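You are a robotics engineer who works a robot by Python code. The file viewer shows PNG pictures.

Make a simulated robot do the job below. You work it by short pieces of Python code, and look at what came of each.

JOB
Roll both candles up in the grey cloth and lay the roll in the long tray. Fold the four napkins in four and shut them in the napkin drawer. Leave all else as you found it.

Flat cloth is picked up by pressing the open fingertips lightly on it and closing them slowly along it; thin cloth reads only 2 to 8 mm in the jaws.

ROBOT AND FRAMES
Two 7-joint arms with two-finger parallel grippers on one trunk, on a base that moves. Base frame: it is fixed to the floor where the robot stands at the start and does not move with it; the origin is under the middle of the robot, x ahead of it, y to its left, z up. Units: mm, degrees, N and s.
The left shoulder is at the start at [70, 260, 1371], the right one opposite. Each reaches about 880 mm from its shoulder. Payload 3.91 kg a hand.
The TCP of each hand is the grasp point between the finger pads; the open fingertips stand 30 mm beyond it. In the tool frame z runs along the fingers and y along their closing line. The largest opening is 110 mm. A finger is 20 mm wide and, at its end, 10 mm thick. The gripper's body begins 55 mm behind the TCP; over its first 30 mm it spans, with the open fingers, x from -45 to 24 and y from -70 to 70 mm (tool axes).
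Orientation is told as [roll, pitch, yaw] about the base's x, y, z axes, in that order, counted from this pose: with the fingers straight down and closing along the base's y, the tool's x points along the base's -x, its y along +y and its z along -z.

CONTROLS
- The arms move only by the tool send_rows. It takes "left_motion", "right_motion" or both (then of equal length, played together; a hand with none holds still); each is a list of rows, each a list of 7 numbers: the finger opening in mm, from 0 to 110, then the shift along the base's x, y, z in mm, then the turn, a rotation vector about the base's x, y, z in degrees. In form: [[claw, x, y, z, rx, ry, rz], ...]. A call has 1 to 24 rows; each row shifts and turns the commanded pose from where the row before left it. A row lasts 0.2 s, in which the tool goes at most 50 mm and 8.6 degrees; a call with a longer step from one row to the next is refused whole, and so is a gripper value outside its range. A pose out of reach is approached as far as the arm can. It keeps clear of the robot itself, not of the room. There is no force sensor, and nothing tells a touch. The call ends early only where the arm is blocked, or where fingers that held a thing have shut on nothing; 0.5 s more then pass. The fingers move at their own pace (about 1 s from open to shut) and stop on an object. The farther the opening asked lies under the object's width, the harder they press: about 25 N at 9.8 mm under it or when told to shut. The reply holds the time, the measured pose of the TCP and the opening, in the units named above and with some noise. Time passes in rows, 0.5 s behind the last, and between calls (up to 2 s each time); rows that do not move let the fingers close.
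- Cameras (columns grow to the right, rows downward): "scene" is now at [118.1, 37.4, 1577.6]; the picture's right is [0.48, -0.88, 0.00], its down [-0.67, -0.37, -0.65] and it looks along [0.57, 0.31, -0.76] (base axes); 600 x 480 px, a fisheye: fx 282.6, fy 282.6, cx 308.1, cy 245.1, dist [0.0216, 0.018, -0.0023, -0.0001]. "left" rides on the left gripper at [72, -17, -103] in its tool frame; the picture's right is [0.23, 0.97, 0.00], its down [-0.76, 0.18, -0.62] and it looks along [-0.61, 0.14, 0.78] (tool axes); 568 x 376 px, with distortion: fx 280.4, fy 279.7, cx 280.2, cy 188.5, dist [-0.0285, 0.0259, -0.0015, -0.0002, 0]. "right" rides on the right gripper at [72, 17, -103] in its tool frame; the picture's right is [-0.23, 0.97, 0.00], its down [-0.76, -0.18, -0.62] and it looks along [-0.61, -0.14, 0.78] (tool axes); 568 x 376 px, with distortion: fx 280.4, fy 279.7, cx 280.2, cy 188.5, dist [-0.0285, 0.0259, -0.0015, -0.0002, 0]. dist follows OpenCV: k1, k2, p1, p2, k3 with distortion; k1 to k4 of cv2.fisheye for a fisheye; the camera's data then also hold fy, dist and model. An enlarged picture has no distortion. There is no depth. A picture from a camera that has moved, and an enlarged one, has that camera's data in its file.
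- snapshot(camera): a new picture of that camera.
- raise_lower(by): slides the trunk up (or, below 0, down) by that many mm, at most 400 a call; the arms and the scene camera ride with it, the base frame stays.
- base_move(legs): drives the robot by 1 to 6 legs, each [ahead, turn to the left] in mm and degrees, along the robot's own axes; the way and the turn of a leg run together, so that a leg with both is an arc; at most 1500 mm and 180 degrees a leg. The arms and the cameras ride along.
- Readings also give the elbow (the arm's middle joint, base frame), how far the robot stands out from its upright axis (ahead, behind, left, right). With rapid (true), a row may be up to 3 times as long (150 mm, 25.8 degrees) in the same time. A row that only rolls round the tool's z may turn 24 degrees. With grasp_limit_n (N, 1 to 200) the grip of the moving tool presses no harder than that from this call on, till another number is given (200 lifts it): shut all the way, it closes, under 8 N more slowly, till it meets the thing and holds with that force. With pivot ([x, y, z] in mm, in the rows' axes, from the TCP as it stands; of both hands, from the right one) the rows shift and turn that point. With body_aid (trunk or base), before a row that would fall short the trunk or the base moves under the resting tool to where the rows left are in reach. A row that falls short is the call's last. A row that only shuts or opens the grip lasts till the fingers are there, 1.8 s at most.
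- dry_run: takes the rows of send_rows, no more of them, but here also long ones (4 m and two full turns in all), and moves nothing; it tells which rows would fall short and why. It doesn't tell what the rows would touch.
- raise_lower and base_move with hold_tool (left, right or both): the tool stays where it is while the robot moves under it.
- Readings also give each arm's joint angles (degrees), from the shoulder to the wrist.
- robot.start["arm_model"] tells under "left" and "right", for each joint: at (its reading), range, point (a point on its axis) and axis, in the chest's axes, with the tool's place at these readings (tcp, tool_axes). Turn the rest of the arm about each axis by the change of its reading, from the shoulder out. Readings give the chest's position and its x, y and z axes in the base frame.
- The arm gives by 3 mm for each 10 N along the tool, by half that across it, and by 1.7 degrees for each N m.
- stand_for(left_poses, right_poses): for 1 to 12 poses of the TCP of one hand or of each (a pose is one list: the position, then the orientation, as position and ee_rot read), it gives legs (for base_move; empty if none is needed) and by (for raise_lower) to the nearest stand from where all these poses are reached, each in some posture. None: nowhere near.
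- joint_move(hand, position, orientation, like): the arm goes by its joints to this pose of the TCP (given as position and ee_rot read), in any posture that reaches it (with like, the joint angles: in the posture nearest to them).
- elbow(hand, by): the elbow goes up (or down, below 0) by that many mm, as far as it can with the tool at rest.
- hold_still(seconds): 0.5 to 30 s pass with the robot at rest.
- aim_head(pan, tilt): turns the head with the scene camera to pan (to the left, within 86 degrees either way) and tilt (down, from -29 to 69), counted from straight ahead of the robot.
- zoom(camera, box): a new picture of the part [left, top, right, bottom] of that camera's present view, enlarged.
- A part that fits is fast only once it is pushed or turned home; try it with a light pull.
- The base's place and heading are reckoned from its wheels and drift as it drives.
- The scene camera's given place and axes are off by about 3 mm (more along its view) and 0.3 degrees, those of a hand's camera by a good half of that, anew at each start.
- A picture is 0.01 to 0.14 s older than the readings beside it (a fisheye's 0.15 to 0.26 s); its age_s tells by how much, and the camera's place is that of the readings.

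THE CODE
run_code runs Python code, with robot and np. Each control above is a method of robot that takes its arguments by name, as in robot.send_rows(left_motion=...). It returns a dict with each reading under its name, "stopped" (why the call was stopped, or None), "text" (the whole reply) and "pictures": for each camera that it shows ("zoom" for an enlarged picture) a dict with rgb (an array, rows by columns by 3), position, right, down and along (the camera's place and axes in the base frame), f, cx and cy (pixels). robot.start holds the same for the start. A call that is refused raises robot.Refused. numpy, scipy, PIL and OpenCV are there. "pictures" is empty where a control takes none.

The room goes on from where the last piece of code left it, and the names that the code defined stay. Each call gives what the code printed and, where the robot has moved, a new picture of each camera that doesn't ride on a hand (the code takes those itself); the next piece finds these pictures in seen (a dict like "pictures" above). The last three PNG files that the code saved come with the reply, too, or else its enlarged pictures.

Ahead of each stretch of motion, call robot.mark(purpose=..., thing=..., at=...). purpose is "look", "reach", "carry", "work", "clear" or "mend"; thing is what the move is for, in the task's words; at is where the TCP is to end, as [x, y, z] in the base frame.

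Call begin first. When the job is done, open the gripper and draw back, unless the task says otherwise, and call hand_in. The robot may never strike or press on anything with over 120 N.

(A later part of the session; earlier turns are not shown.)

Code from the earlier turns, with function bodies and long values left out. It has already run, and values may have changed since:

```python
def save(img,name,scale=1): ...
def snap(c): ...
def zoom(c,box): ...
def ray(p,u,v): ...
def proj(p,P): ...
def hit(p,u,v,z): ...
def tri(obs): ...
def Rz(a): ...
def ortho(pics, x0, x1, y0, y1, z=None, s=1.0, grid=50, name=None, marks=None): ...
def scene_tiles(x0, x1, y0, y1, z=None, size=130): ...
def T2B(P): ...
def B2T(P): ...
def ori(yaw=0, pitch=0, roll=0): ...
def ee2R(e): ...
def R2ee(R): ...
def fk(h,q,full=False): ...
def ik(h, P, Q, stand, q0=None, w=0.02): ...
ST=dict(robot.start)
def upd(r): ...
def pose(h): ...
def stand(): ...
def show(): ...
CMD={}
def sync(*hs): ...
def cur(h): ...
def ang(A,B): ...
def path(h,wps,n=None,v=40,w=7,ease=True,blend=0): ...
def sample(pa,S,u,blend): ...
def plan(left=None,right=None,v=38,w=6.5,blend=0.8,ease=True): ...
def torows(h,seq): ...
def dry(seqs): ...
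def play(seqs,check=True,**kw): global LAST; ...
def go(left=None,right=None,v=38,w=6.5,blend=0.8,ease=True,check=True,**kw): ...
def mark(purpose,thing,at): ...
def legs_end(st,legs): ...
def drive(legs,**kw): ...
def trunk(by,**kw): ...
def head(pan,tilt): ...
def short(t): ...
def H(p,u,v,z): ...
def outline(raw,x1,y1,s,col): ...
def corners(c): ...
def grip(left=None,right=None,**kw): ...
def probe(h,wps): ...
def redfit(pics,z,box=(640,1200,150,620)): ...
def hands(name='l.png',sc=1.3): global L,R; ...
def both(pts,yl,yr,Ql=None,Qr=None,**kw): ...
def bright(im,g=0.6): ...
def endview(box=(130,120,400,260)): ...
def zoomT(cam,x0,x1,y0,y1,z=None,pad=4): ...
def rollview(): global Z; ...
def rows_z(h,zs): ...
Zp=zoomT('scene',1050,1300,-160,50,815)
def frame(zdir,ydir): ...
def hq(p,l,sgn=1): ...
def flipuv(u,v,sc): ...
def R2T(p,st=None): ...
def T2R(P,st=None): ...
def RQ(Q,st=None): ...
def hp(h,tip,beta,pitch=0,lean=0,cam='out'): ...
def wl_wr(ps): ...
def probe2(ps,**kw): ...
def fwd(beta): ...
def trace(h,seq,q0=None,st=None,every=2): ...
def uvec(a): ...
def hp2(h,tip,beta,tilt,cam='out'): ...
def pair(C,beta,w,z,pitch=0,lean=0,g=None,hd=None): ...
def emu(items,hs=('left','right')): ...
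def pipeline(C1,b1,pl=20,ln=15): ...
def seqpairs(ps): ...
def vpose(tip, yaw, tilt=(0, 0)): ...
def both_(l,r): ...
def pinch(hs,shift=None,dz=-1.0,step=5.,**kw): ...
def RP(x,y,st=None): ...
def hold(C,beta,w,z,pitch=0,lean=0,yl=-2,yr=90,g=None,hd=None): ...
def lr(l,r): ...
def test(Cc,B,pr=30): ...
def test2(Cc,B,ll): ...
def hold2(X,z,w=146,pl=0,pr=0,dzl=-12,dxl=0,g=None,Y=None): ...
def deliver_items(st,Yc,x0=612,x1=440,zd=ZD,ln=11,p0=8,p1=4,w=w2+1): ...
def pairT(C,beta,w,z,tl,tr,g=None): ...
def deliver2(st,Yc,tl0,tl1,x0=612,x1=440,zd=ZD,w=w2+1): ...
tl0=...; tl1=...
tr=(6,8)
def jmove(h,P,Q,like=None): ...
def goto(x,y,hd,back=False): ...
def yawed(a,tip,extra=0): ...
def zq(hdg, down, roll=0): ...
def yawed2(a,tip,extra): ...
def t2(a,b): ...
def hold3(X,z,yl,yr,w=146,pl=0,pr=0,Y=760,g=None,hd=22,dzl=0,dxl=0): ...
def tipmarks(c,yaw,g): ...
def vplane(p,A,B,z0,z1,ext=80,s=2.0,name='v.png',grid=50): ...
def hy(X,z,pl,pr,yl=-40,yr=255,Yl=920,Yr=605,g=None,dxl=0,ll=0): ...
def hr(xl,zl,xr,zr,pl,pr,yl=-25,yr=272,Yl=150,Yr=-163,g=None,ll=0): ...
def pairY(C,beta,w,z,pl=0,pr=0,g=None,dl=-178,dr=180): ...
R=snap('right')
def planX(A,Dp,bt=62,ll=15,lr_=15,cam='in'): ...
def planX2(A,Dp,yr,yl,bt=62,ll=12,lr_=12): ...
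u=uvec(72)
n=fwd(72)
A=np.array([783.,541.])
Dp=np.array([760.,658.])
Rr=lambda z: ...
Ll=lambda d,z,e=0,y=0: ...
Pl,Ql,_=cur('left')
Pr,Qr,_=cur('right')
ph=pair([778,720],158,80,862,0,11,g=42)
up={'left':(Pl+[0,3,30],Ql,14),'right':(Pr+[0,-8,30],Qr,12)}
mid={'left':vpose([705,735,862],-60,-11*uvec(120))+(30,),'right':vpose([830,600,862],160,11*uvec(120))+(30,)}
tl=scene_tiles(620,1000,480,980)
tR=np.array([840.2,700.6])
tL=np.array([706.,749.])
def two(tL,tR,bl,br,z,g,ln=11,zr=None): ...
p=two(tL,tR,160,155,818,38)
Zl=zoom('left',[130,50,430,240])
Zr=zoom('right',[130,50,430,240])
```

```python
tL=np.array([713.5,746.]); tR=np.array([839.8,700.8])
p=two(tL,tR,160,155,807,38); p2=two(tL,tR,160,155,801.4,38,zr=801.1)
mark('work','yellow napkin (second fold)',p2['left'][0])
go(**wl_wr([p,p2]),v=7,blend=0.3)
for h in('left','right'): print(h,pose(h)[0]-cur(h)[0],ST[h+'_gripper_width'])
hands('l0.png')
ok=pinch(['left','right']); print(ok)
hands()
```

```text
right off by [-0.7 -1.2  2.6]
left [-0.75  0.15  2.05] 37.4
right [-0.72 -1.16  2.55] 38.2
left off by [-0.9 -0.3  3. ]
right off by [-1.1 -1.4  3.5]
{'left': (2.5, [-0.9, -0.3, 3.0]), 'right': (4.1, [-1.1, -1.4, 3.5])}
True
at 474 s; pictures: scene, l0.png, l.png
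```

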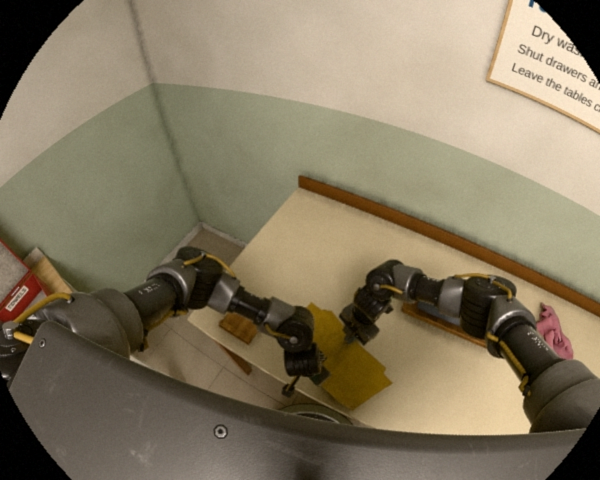

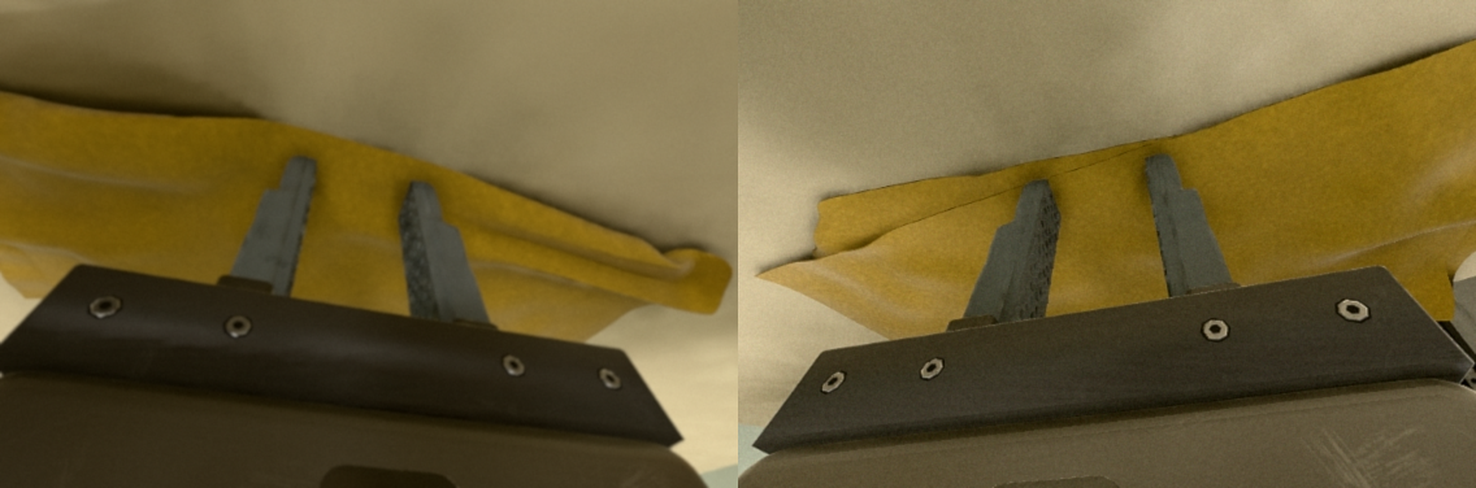

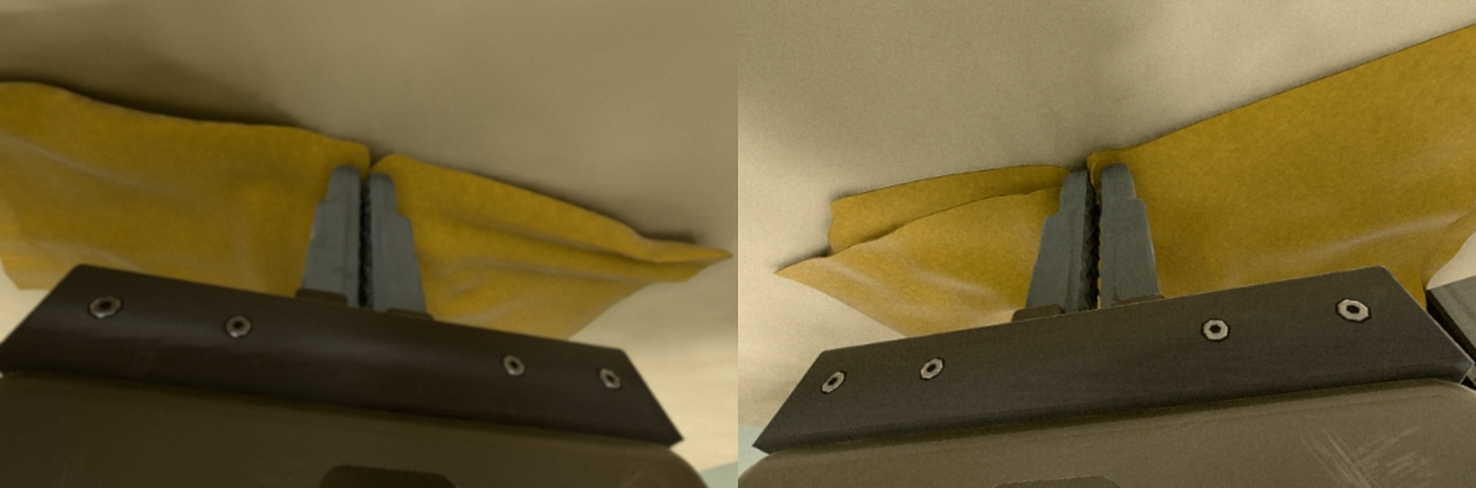

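```python
C2=(tL+tR)/2; w2=np.linalg.norm(tL-tR)/2; b2=np.degrees(np.arctan2(*(tL-tR)[::-1])); print(C2,w2,b2)
ps=[two(tL,tR,160,155,825,None),pair(C2+[10,-4],b2-3,w2+1,885,3,11)]
print(probe2(ps))
go(**wl_wr(ps),v=22)
show(); hands()
```

```text
[776.65 723.4 ] 67.07221854091303 160.30882537389132
OK
left [716.3 747.4 915.3] z-axis [ 0.23 -0.06 -0.97] y-axis [0.39 0.92 0.03] w 2.0 q [55, 8, -106, 108, -74, -52, 147] elb [ 700. 1001. 1206.]
right [852.7 688.7 915.7] z-axis [-0.13  0.09 -0.99] y-axis [-0.39 -0.92 -0.03] w 2.1 q [62, 12, -97, 83, -68, -18, 16] elb [ 893.  441. 1248.]
stand [ 420.4  620.8   16.8 1428.4] out [540.0, 280.0, 350.0, 380.0] t 475.3 stopped None 04:11
at 475 s; pictures: scene, l.png
```

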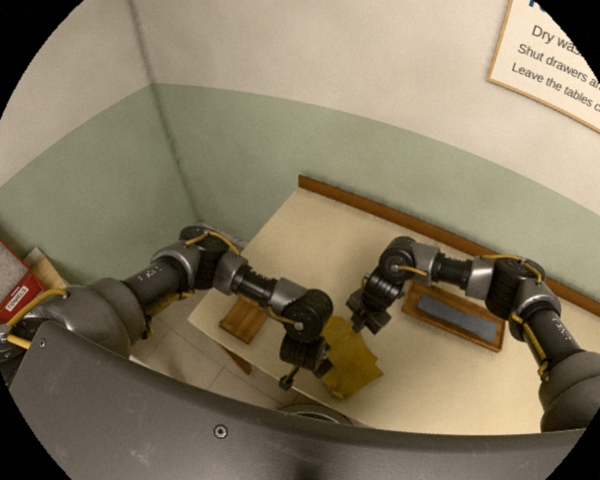

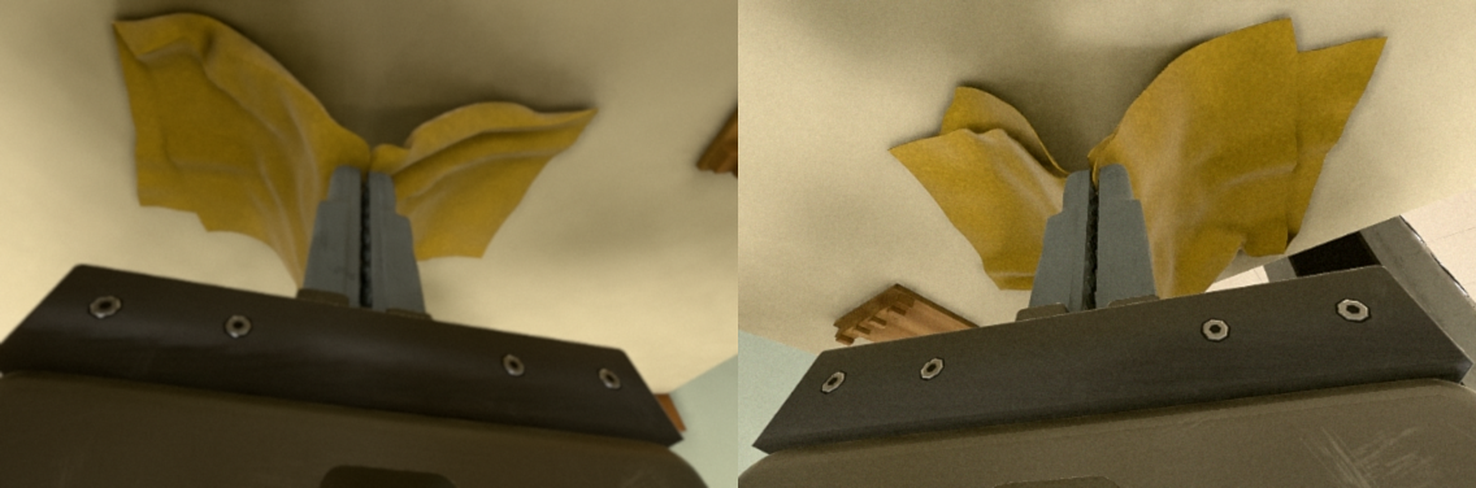

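```python
ps=[pair([815,700],146,w2+1,945,7,11),pair([845,680],135,w2+1,1005,10,11)]
print(probe2(ps))
mark('work','yellow napkin (second fold)',ps[-1]['left'][0])
go(**wl_wr(ps),v=24)
show(); hands()
Z=zoomT('scene',760,930,590,780,z=900); save(bright(Z['rgb'],0.7),'z1.png',1.4)
print(tl0,tl1,tr)
```

```text
OK
left [ 787.9  730.7 1034.6] z-axis [ 0.29 -0.08 -0.95] y-axis [0.7  0.7  0.15] w 2.0 q [83, -1, -114, 116, -69, -34, 141] elb [ 779.  965. 1369.]
right [ 891.3  625.2 1034.8] z-axis [ 0.03  0.18 -0.98] y-axis [-0.7  -0.7  -0.15] w 2.1 q [76, 27, -98, 110, -70, -20, 50] elb [ 928.  350. 1338.]
stand [ 420.5  621.2   16.8 1428.9] out [520.0, 280.0, 320.0, 470.0] t 477.3 stopped None 04:12
(32, -10) (15, -8) (6, 8)
at 478 s; pictures: scene, l.png, z1.png
```

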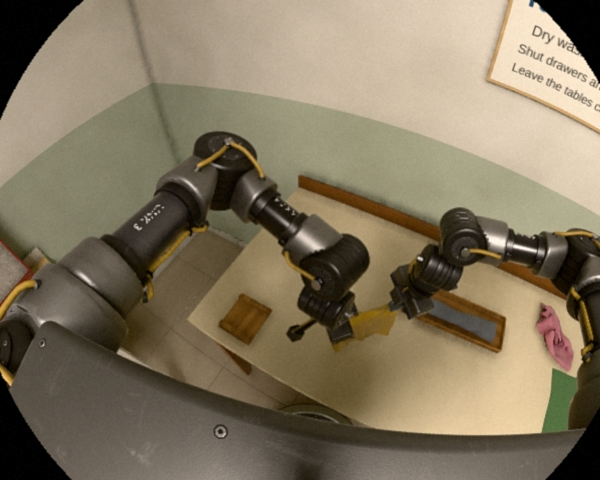

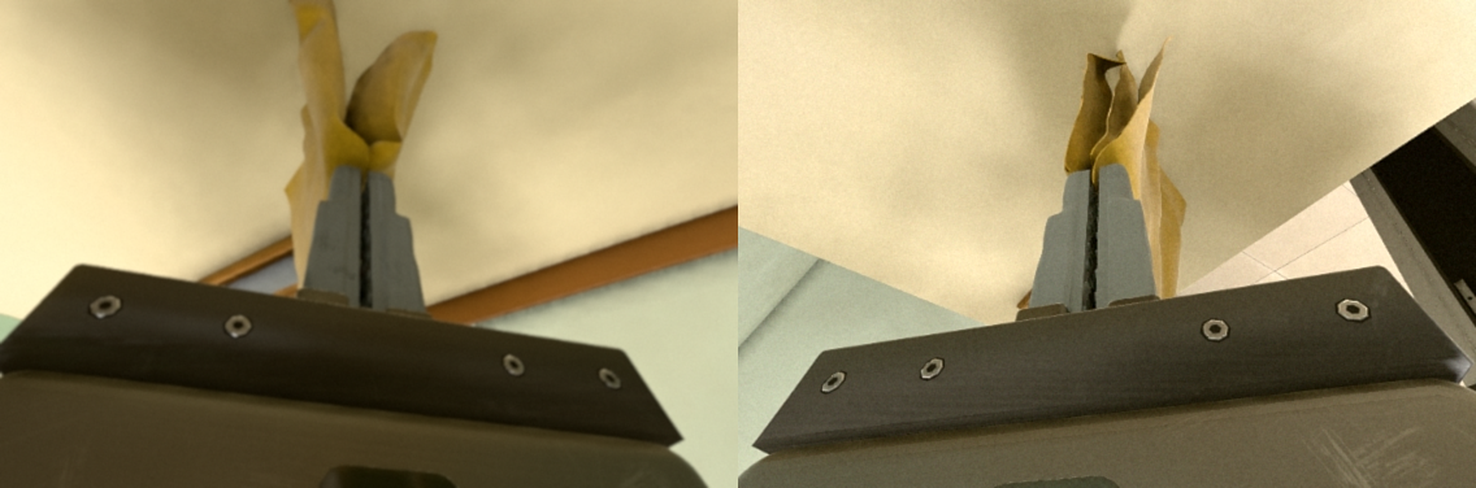

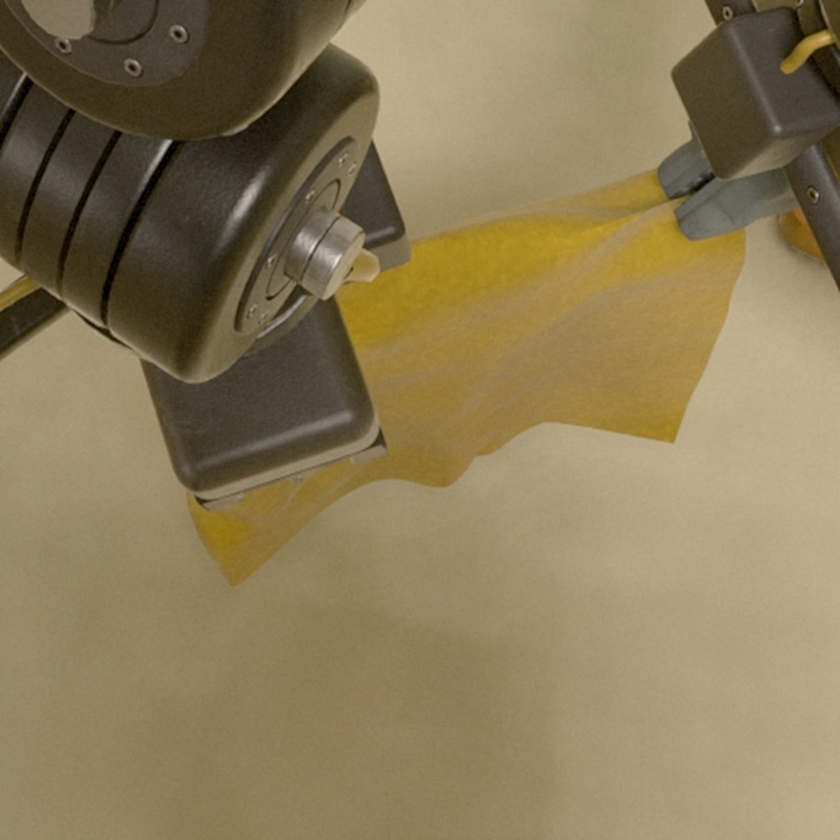

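```python
def dpath(Yc,w,zf,Lh,x1=428,tls=((22,-8),(10,-8)),tr=(6,8)):
    # zf: height of what it is laid on; Lh: hanging length below the tips
    ta,tb=np.array(tls[0],float),np.array(tls[1],float); x0=min(612,x1+Lh+10)
    P=[(x0,zf+Lh+14,0),(x0-14,zf+Lh-8,.1),((x0+x1)/2,zf+Lh/2+4,.55),(x1+8,zf+20,1),(x1,zf+12,1)]
    return [pairT([x,Yc],90,w,z,ta+(tb-ta)*k,tr) for x,z,k in P]
s0=stand(); res=[]
for x,y,h_ in [(219,400,-37),(260,420,-42),(300,440,-50),(340,450,-55),(386,470,-62),(300,420,-45),(340,430,-55)]:
    for zc in (1290,1260):
        st=(x,y,h_,zc); sth=(x,y,h_,s0[3])
        dp=dpath(92,w2+1,684,180)
        it=[(sth,pairT([590,92],90,w2+1,1005,(22,-8),(6,8)))]+[(st,p) for p in dp]
        print(x,y,h_,zc,emu(it)[:150].replace('\n',' | '))
```

```text
219 400 -37 1290 every row is in reach
219 400 -37 1260 every row is in reach
260 420 -42 1290 every row is in reach
260 420 -42 1260 every row is in reach
300 440 -50 1290 left hand would fall short: row 1, 2, 3, 6 (row 1: joint 5, 7 at its end (1 is at the shoulder); short by 7.0 mm and 5.0 degrees; another posture of t
300 440 -50 1260 left hand would fall short: row 1, 2, 3, 4, 5, 6 (row 1: joint 5, 7 at its end (1 is at the shoulder); short by 7.0 mm and 5.0 degrees; another postur
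340 450 -55 1290 left hand would fall short: row 1, 2, 3, 4, 5, 6 (row 1: joint 5, 7 at its end (1 is at the shoulder); short by 14.0 mm and 12.0 degrees; another post
340 450 -55 1260 left hand would fall short: row 1, 2, 3, 4, 5, 6 (row 1: joint 5, 7 at its end (1 is at the shoulder); short by 14.0 mm and 12.0 degrees; another post
386 470 -62 1290 left hand would fall short: row 1, 2, 3, 4, 5, 6 (row 1: joint 5, 7 at its end (1 is at the shoulder); short by 18.0 mm and 19.0 degrees; the last pos
386 470 -62 1260 left hand would fall short: row 1, 2, 3, 4, 5, 6 (row 1: joint 5, 7 at its end (1 is at the shoulder); short by 18.0 mm and 19.0 degrees; the last pos
300 420 -45 1290 left hand would fall short: row 5, 6 (row 5: the arm would meet the robot's body; short by 47.0 mm and 3.0 degrees; another posture of the arm reaches
300 420 -45 1260 left hand would fall short: row 2, 3, 4, 5, 6 (row 2: joint 5, 7 at its end (1 is at the shoulder); short by 36.0 mm and 2.0 degrees; another posture 
340 430 -55 1290 left hand would fall short: row 1, 2, 3, 4, 5, 6 (row 1: joint 5, 7 at its end (1 is at the shoulder); short by 24.0 mm and 14.0 degrees; another post
340 430 -55 1260 left hand would fall short: row 1, 2, 3, 4, 5, 6 (row 1: joint 5, 7 at its end (1 is at the shoulder); short by 24.0 mm and 14.0 degrees; another post
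at 479 s; pictures: scene
```

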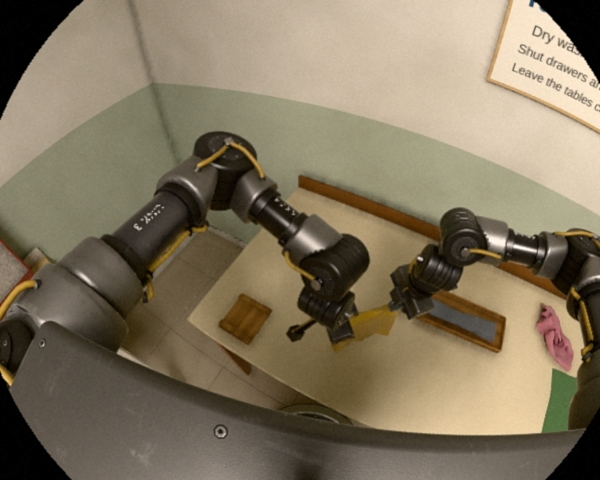

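```python
mark('carry','folded yellow napkin',[430,92,725])
goto(235,410,-39,back=True); CMD['left'][2]=0.; CMD['right'][2]=0.
show()
head(0,62)
tl=scene_tiles(320,700,-120,280,z=680)
raw=ortho(tl,320,700,-120,280,z=680,s=2.0,name='o.png',grid=50)
```

```text
left [ 534.7  168.2 1034.5] z-axis [ 0.1  -0.29 -0.95] y-axis [ 0.97 -0.18  0.15] w 1.9 q [83, -1, -114, 116, -69, -34, 141] elb [ 723.  307. 1369.]
right [ 507.3   22.3 1034.4] z-axis [ 0.17  0.08 -0.98] y-axis [-0.97  0.17 -0.16] w 2.1 q [75, 27, -97, 110, -70, -20, 50] elb [ 301. -165. 1337.]
stand [ 236.1  407.6  -38.7 1429. ] out [520.0, 280.0, 320.0, 470.0] t 486.8 stopped None 04:16
at 489 s; pictures: scene, o.png
```

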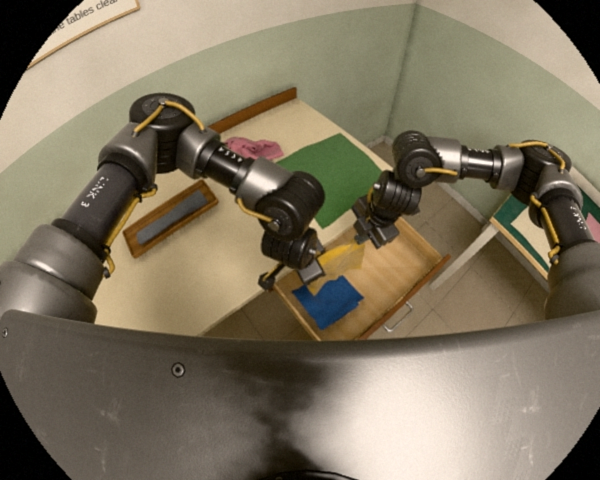

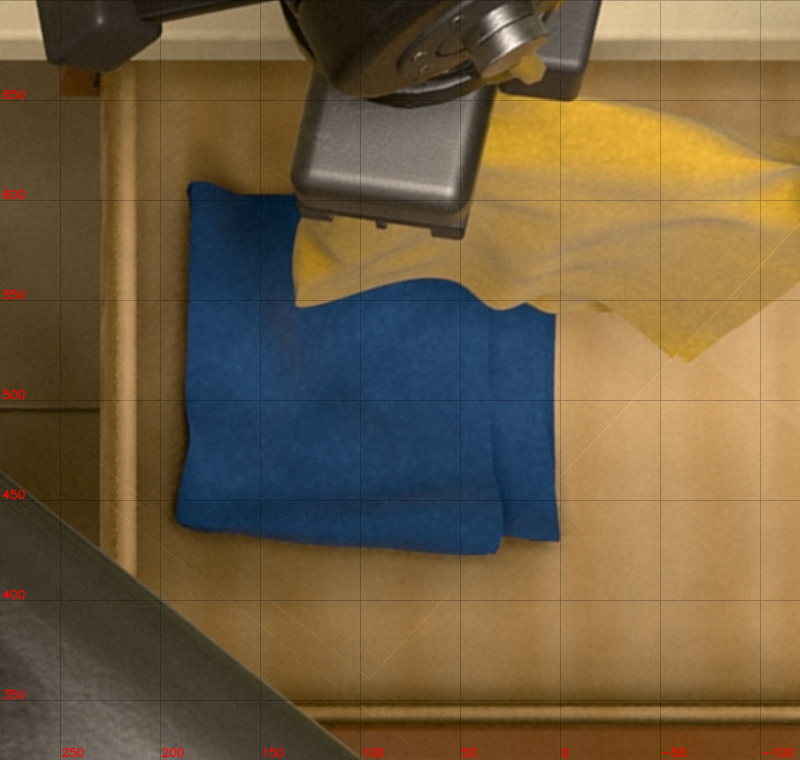

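```python
def dpath2(Yc,w,zf,Lh,x1=425,ta=(22,-8),tb=(6,-8),tr=(6,8),x0=622):
    ta,tb=np.array(ta,float),np.array(tb,float)
    P=[(x0,zf+Lh+12,0),(x0-38,zf+Lh-12,.15),((x0-38+x1+8)/2,zf+Lh/2+4,.6),(x1+8,zf+19,1),(x1,zf+11,1)]
    return [pairT([x,Yc],90,w,z,ta+(tb-ta)*k,tr) for x,z,k in P]
s0=stand(); wY=w2+1
pA=pairT([600,98],90,wY,1030,(22,-8),(6,8))
dp=dpath2(98,wY,684,168)
st=(s0[0],s0[1],s0[2],s0[3]-135)
print(probe2([pA])); print(emu([(s0,pA)]+[(st,p) for p in dp]))
```

```text
OK
every row is in reach
at 489 s; pictures: scene
```

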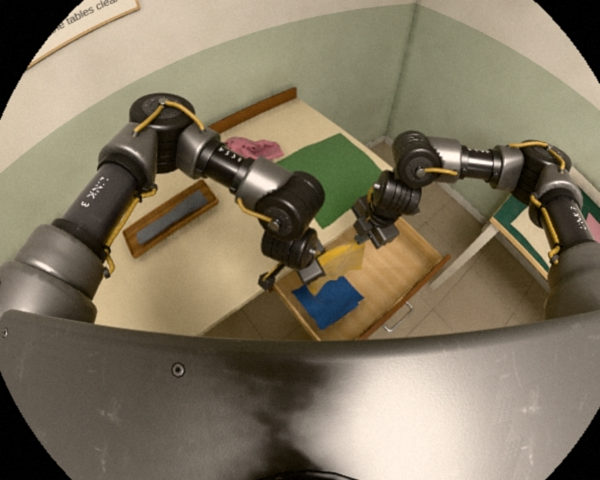

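```python
pA=pairT([596,98],90,wY,1018,(22,-8),(6,8))
go(**wl_wr([pA]),v=26)
trunk(-135); CMD['left'][2]=0.; CMD['right'][2]=0.
dp=dpath2(98,wY,684,168,x0=616); dp[0]=pairT([616,98],90,wY,872,(22,-8),(6,8))
print(probe2(dp))
go(**wl_wr(dp),v=22)
show(); hands()
tl=scene_tiles(320,700,-120,280,z=690)
raw=ortho(tl,320,700,-120,280,z=688,s=2.0,name='o.png',grid=50)
```

```text
OK
left [422.3 170.  724.4] z-axis [ 0.1  -0.14 -0.99] y-axis [0.99 0.   0.1 ] w 1.9 q [54, -13, -117, 82, -66, -42, 135] elb [ 603.  302. 1068.]
right [421.8  25.1 723.7] z-axis [ 0.11  0.14 -0.98] y-axis [-0.99 -0.   -0.11] w 2.1 q [56, 32, -106, 96, -48, -26, 15] elb [ 235. -147. 1100.]
stand [ 236.2  407.5  -38.7 1293.8] out [480.0, 280.0, 330.0, 510.0] t 496.5 stopped None 04:18
at 497 s; pictures: scene, l.png, o.png
```

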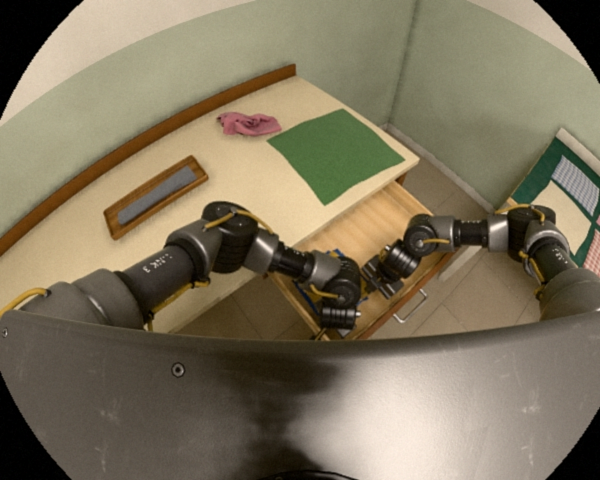

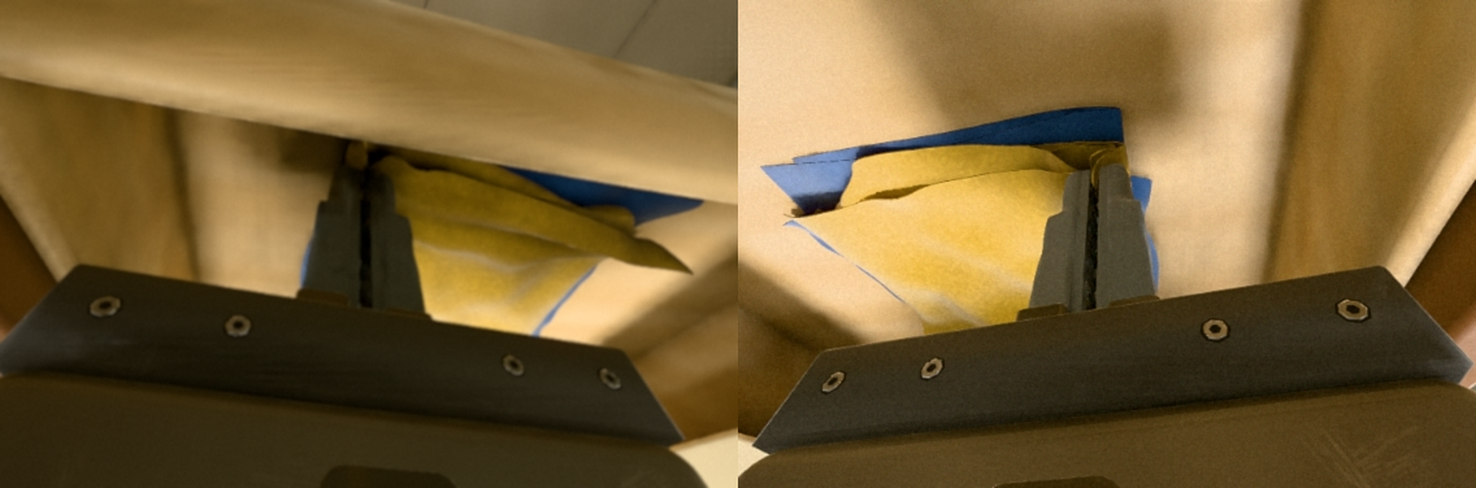

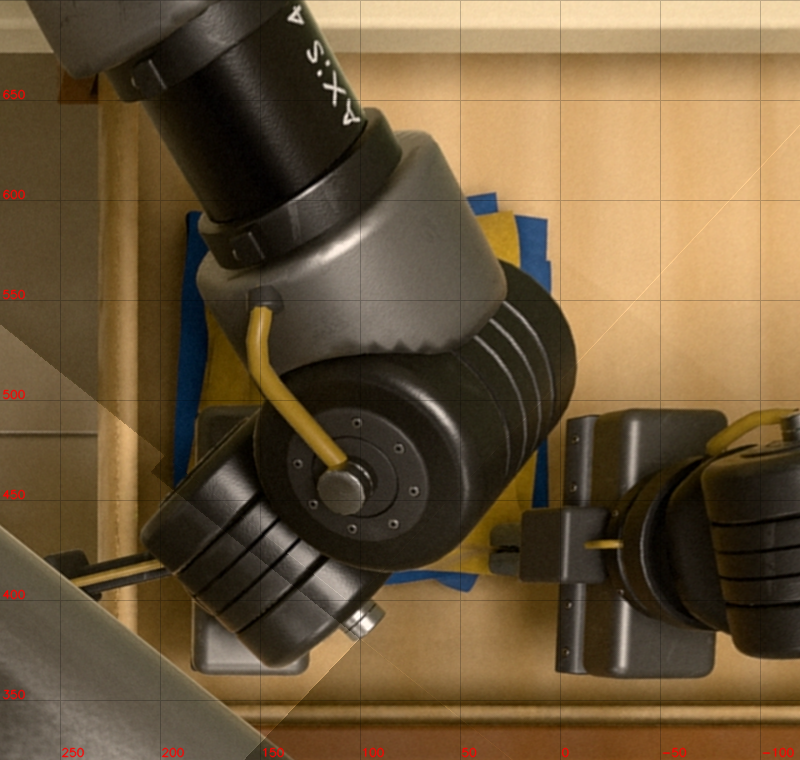

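```python
mark('clear','folded yellow napkin',[520,330,930])
grip(left=20,right=20)
p1=pairT([420,98],90,wY+2,760,(8,-8),(6,8),g=22)
p2={'left':vpose([500,260,880],-85,(14,-6))+(36,),'right':vpose([440,-60,880],90,(6,6))+(36,)}
print(probe2([p1,p2]))
go(**wl_wr([p1,p2]),v=34)
show(); hands()
tl=scene_tiles(340,680,-60,260,z=690)
raw=ortho(tl,340,680,-60,260,z=688,s=2.6,name='o.png',grid=50)
Zp1=zoomT('scene',1030,1330,-180,80); save(bright(Zp1['rgb'],0.8),'z1.png',1.7)
```

```text
left[455. 218. 850.] of 8 row 5, 6, 7, 8 (row 5: joint 5, 7 at its end (1 is at the shoulder); short by 12.0 mm and 1.0 degrees; another posture of the arm reaches the last pose
DRY: left hand would fall short: row 5, 6, 7, 8 (row 5: joint 5, 7 at its end (1 is at the shoulder); short by 12.0 mm and 1.0 degrees; another posture of the arm reaches the last pose; with body_aid the robot looks for a place from which the rows are in reach)
Traceback (most recent call last):
  File "code185", line 6, in <module>
    go(**wl_wr([p1,p2]),v=34)
    ~~^^^^^^^^^^^^^^^^^^^^^^^
  File "code10", line 66, in go
    return play(plan(left,right,v,w,blend,ease),check=check,**kw)
  File "code10", line 53, in play
    if 'fall short' in t and 'body_aid' not in kw: print('DRY:',t); raise RuntimeError('out of reach')
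                                                                    ^^^^^^^^^^^^^^^^^^^^^^^^^^^^^^^^^^
RuntimeError: out of reach
at 497 s; pictures: scene
```

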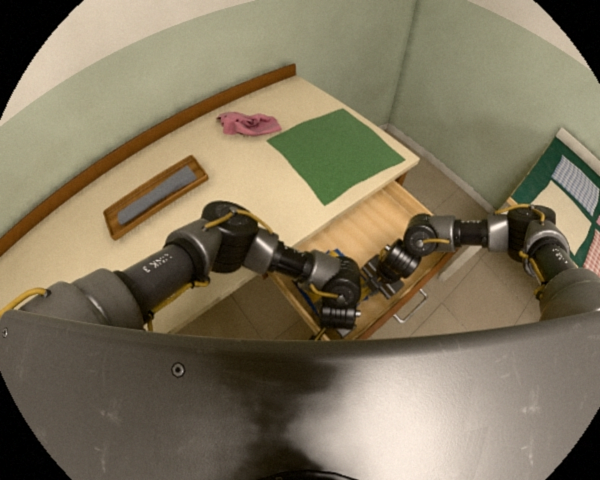

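```python
for tgt,yw in (([600,330,880],-110),([640,380,880],-120),([660,330,880],-120)):
    p1=pairT([428,98],90,wY+2,760,(8,-8),(6,8),g=22)
    p2={'left':vpose(tgt,yw,(8,-8))+(36,),'right':vpose([470,-80,880],90,(6,2))+(36,)}
    t=probe2([p1,p2]); print(tgt,t)
    if t=='OK': break
if t=='OK':
    mark('clear','folded yellow napkin',p2['left'][0])
    go(**wl_wr([p1,p2]),v=34)
    show(); hands()
    tl=scene_tiles(340,680,-60,260,z=690)
    raw=ortho(tl,340,680,-60,260,z=688,s=2.6,name='o.png',grid=50)
    Zp1=zoomT('scene',1030,1330,-180,80); save(bright(Zp1['rgb'],0.8),'z1.png',1.7)
```

```text
[600, 330, 880] OK
left [595.8 334.1 908.8] z-axis [ 0.14 -0.14 -0.98] y-axis [ 0.93 -0.33  0.18] w 34.9 q [87, 12, -125, 140, -73, -38, 144] elb [ 781.  379. 1258.]
right [466.9 -80.8 908.7] z-axis [ 0.1   0.04 -0.99] y-axis [-0.99  0.   -0.1 ] w 35.1 q [80, 38, -101, 106, -69, -13, 27] elb [ 241. -197. 1235.]
stand [ 236.1  407.6  -38.7 1293.6] out [540.0, 280.0, 400.0, 540.0] t 500.0 stopped None 04:20
at 500 s; pictures: scene, l.png, o.png, z1.png
```

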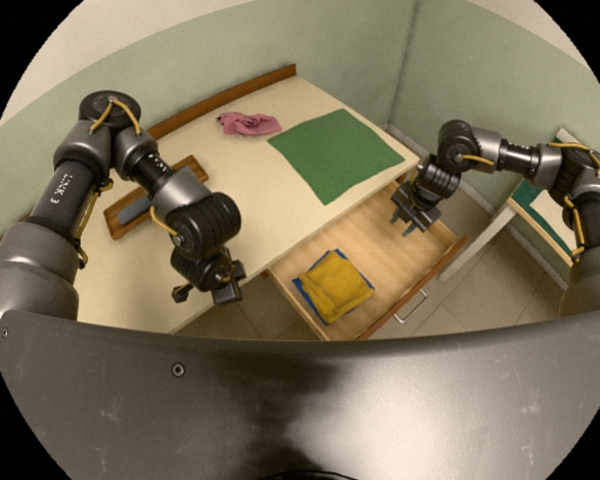

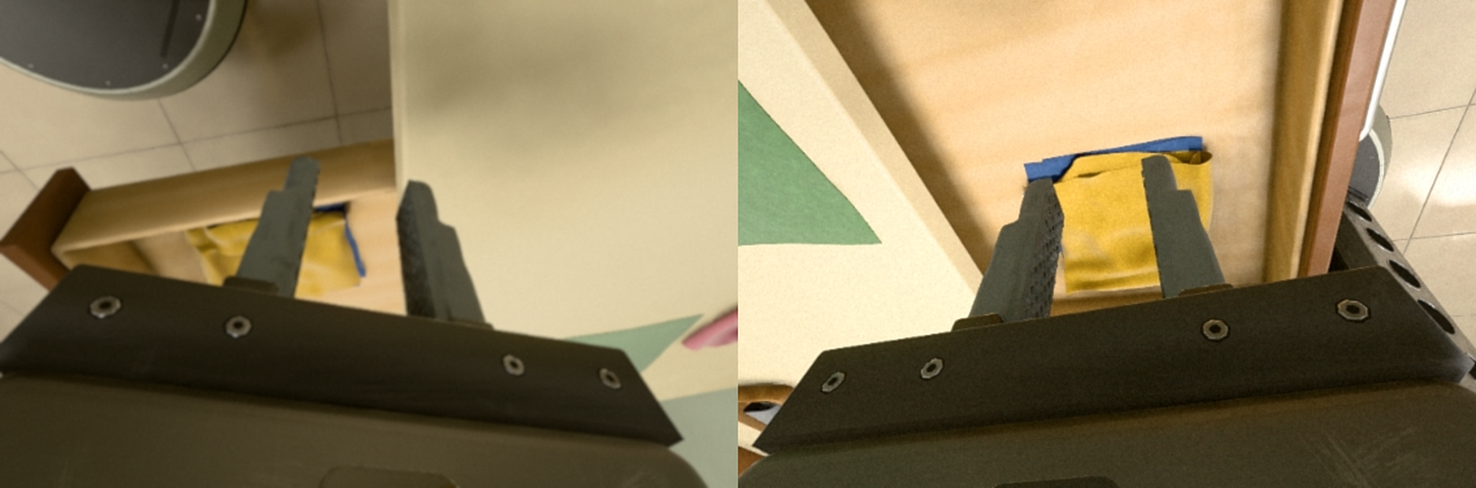

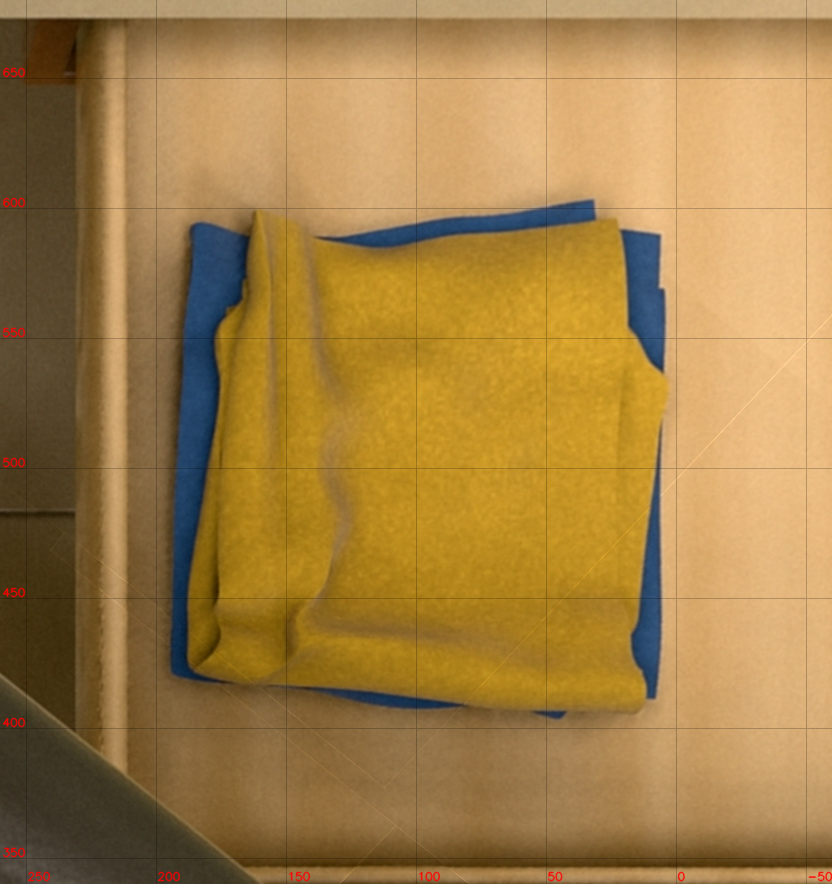

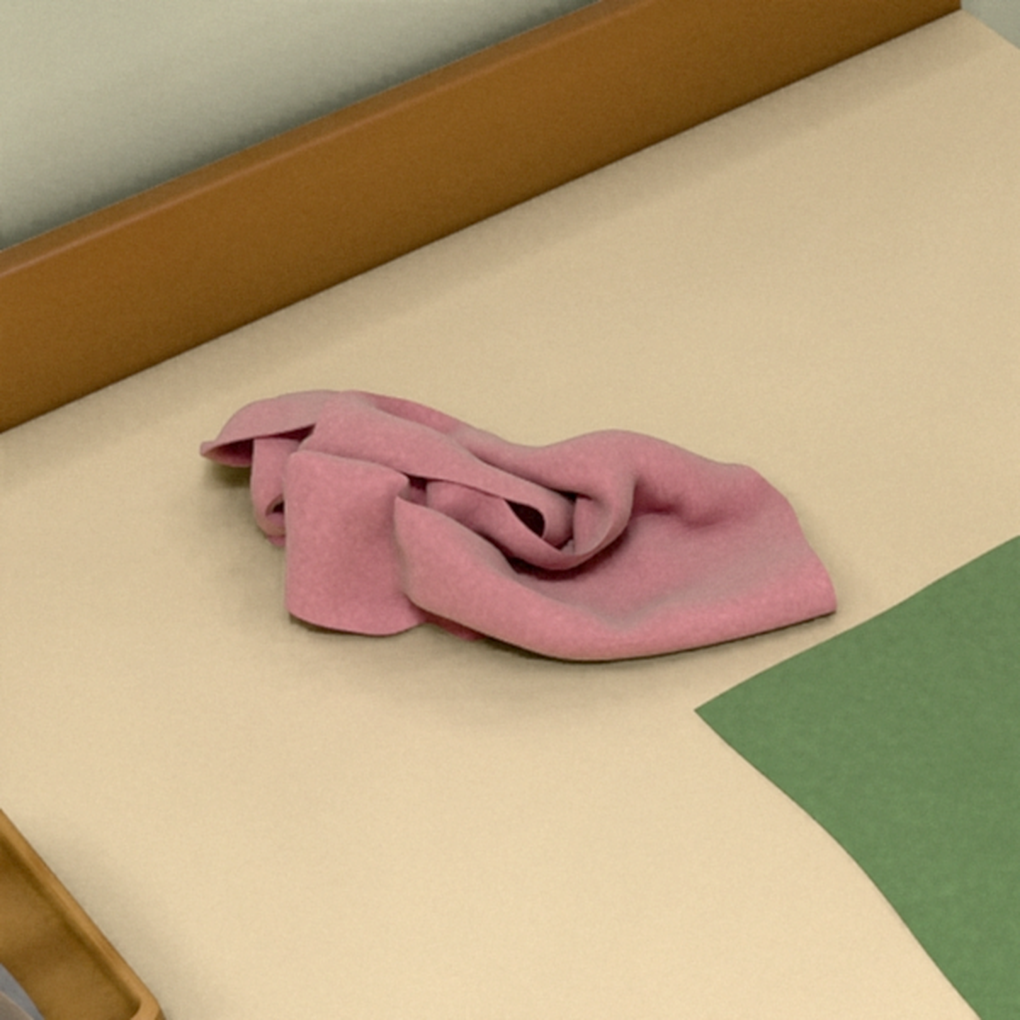

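```python
Zp1=zoom('scene',[210,100,290,150]); save(bright(Zp1['rgb'],0.8),'z1.png',2.2)
tl=scene_tiles(620,1380,-450,150)
raw=ortho(tl,620,1380,-450,150,z=802,s=1.4,name='o.png',grid=50)
CG=corners(outline(raw,1380,150,1.4,'green')); print(CG)
TP1=tl
for k in ('Zy','Zp'):
    print(k,globals()[k]['position'])
save(bright(Zp['rgb'],0.8),'z2.png',1.6)
```

```text
{'NL': array([681.79, -11.79]), 'NR': array([ 661.79, -372.5 ]), 'FL': array([1040.36,  -39.64]), 'FR': array([1019.64, -400.36])}
Zy [ 316.6  616.8 1512. ]
Zp [ 316.6  616.8 1512. ]
at 500 s; pictures: z1.png, o.png, z2.png
```

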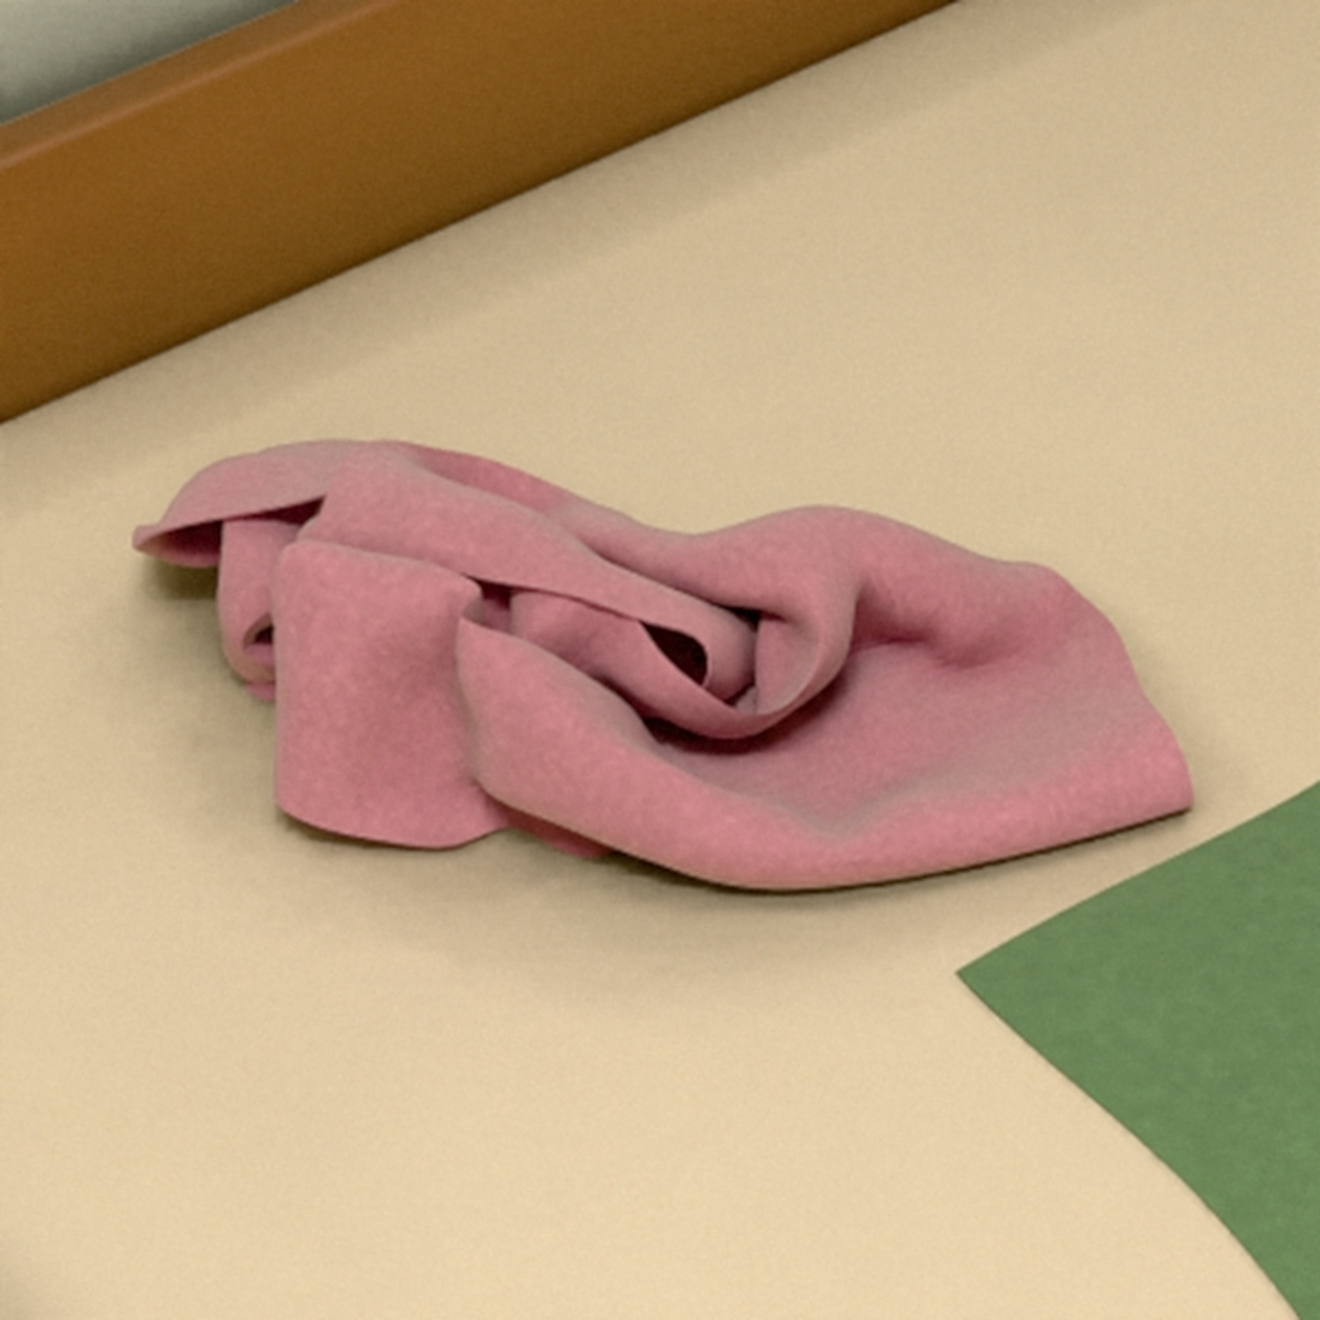

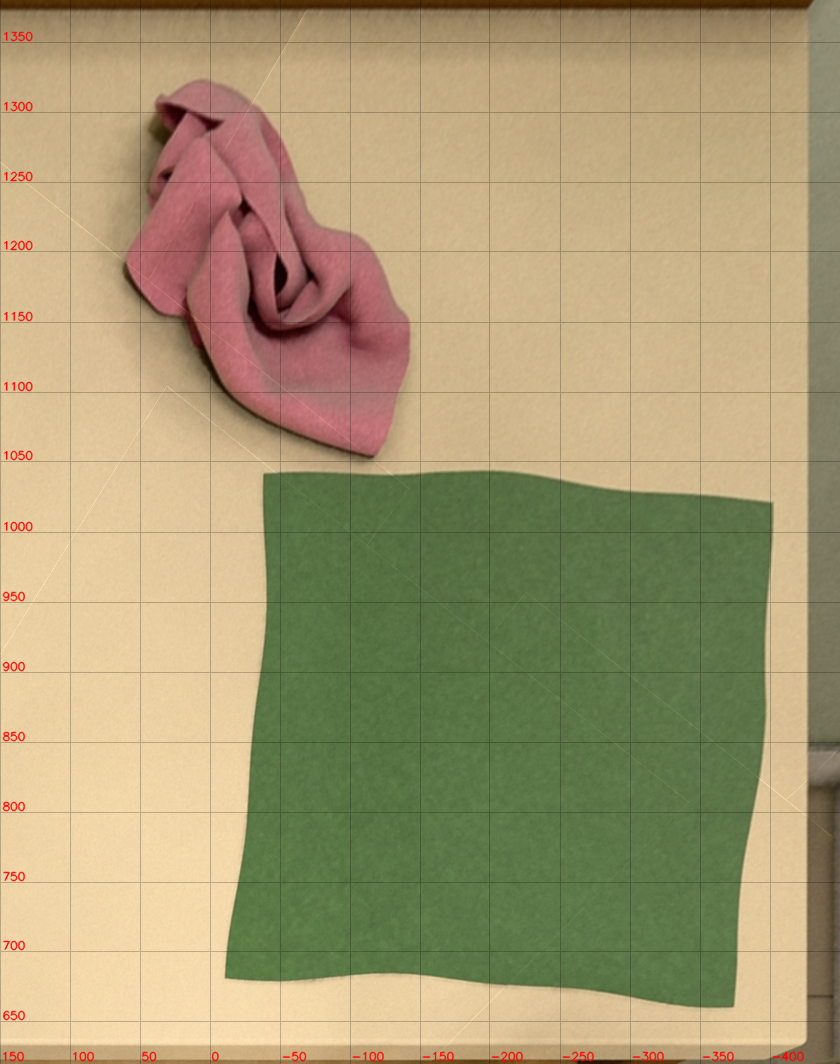

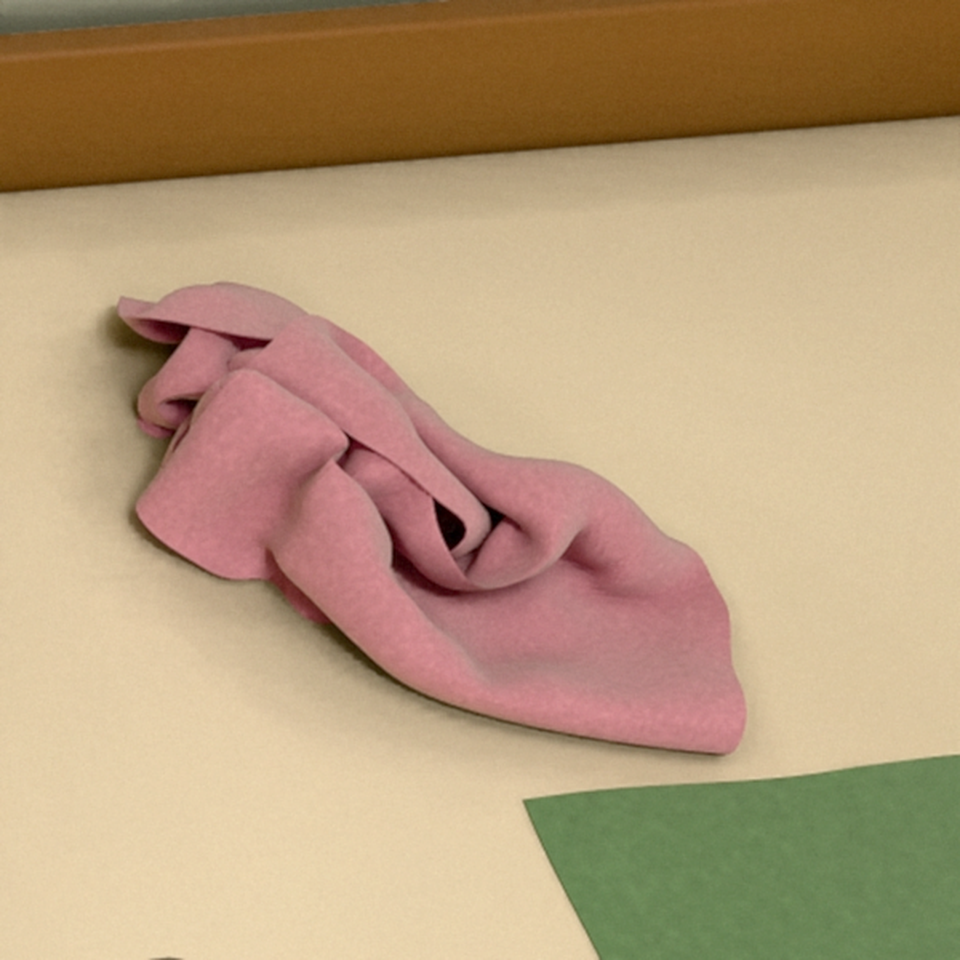

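```python
for st in [(420,490,15,1294),(420,470,15,1294),(420,520,18,1294)]:
    sh=st[:3]+(1428,)
    for yw in (75,255):
        it=[(st,{'right':vpose([1100,-70,900],yw)+(36,)}),(st,{'right':vpose([1092,-108,801],yw)+(36,)}),(sh,{'right':vpose([1120,40,1100],yw,(25,-10))+(0,)}),(sh,{'right':vpose([1000,300,1260],yw,(45,10))+(0,)}),(sh,{'right':vpose([1080,720,1230],yw,(40,25))+(0,)}),(sh,{'right':vpose([720,600,815],yw,(0,0))+(0,)})]
        print(st,yw,emu(it,hs=('right',))[:170])
    it=[(st,{'right':vpose([1280,30,840],100,(25,-8))+(36,)})]
    print('  far tip',emu(it,hs=('right',))[:170])
```

```text
(420, 490, 15, 1294) 75 right hand would fall short: row 2 (row 2: joint 3 at its end (1 is at the shoulder); short by 72.0 mm and 0.0 degrees; another posture of the arm reaches the last pose
(420, 490, 15, 1294) 255 right hand would fall short: row 2 (row 2: joint 3 at its end (1 is at the shoulder); short by 68.0 mm and 0.0 degrees; another posture of the arm reaches the last pose
  far tip right hand would fall short: row 1 (row 1: joint 3 at its end (1 is at the shoulder); short by 35.0 mm and 4.0 degrees; the last pose is in reach with the trunk moved by 
(420, 470, 15, 1294) 75 right hand would fall short: row 2, 3 (row 2: joint 3 at its end (1 is at the shoulder); short by 36.0 mm and 0.0 degrees; another posture of the arm reaches the last pos
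(420, 470, 15, 1294) 255 right hand would fall short: row 2 (row 2: joint 3 at its end (1 is at the shoulder); short by 33.0 mm and 0.0 degrees; another posture of the arm reaches the last pose
  far tip right hand would fall short: row 1 (row 1: joint 3 at its end (1 is at the shoulder); short by 28.0 mm and 3.0 degrees; the last pose is in reach with the trunk moved by 
(420, 520, 18, 1294) 75 right hand would fall short: row 1, 2, 4 (row 1: joint 3 at its end (1 is at the shoulder); short by 4.0 mm and 1.0 degrees; another posture of the arm reaches the last p
(420, 520, 18, 1294) 255 right hand would fall short: row 2, 4 (row 2: joint 3 at its end (1 is at the shoulder); short by 107.0 mm and 0.0 degrees; another posture of the arm reaches the last po
  far tip right hand would fall short: row 1 (row 1: joint 3 at its end (1 is at the shoulder); short by 33.0 mm and 3.0 degrees; the last pose is in reach with the trunk moved by
at 500 s; pictures: scene
```

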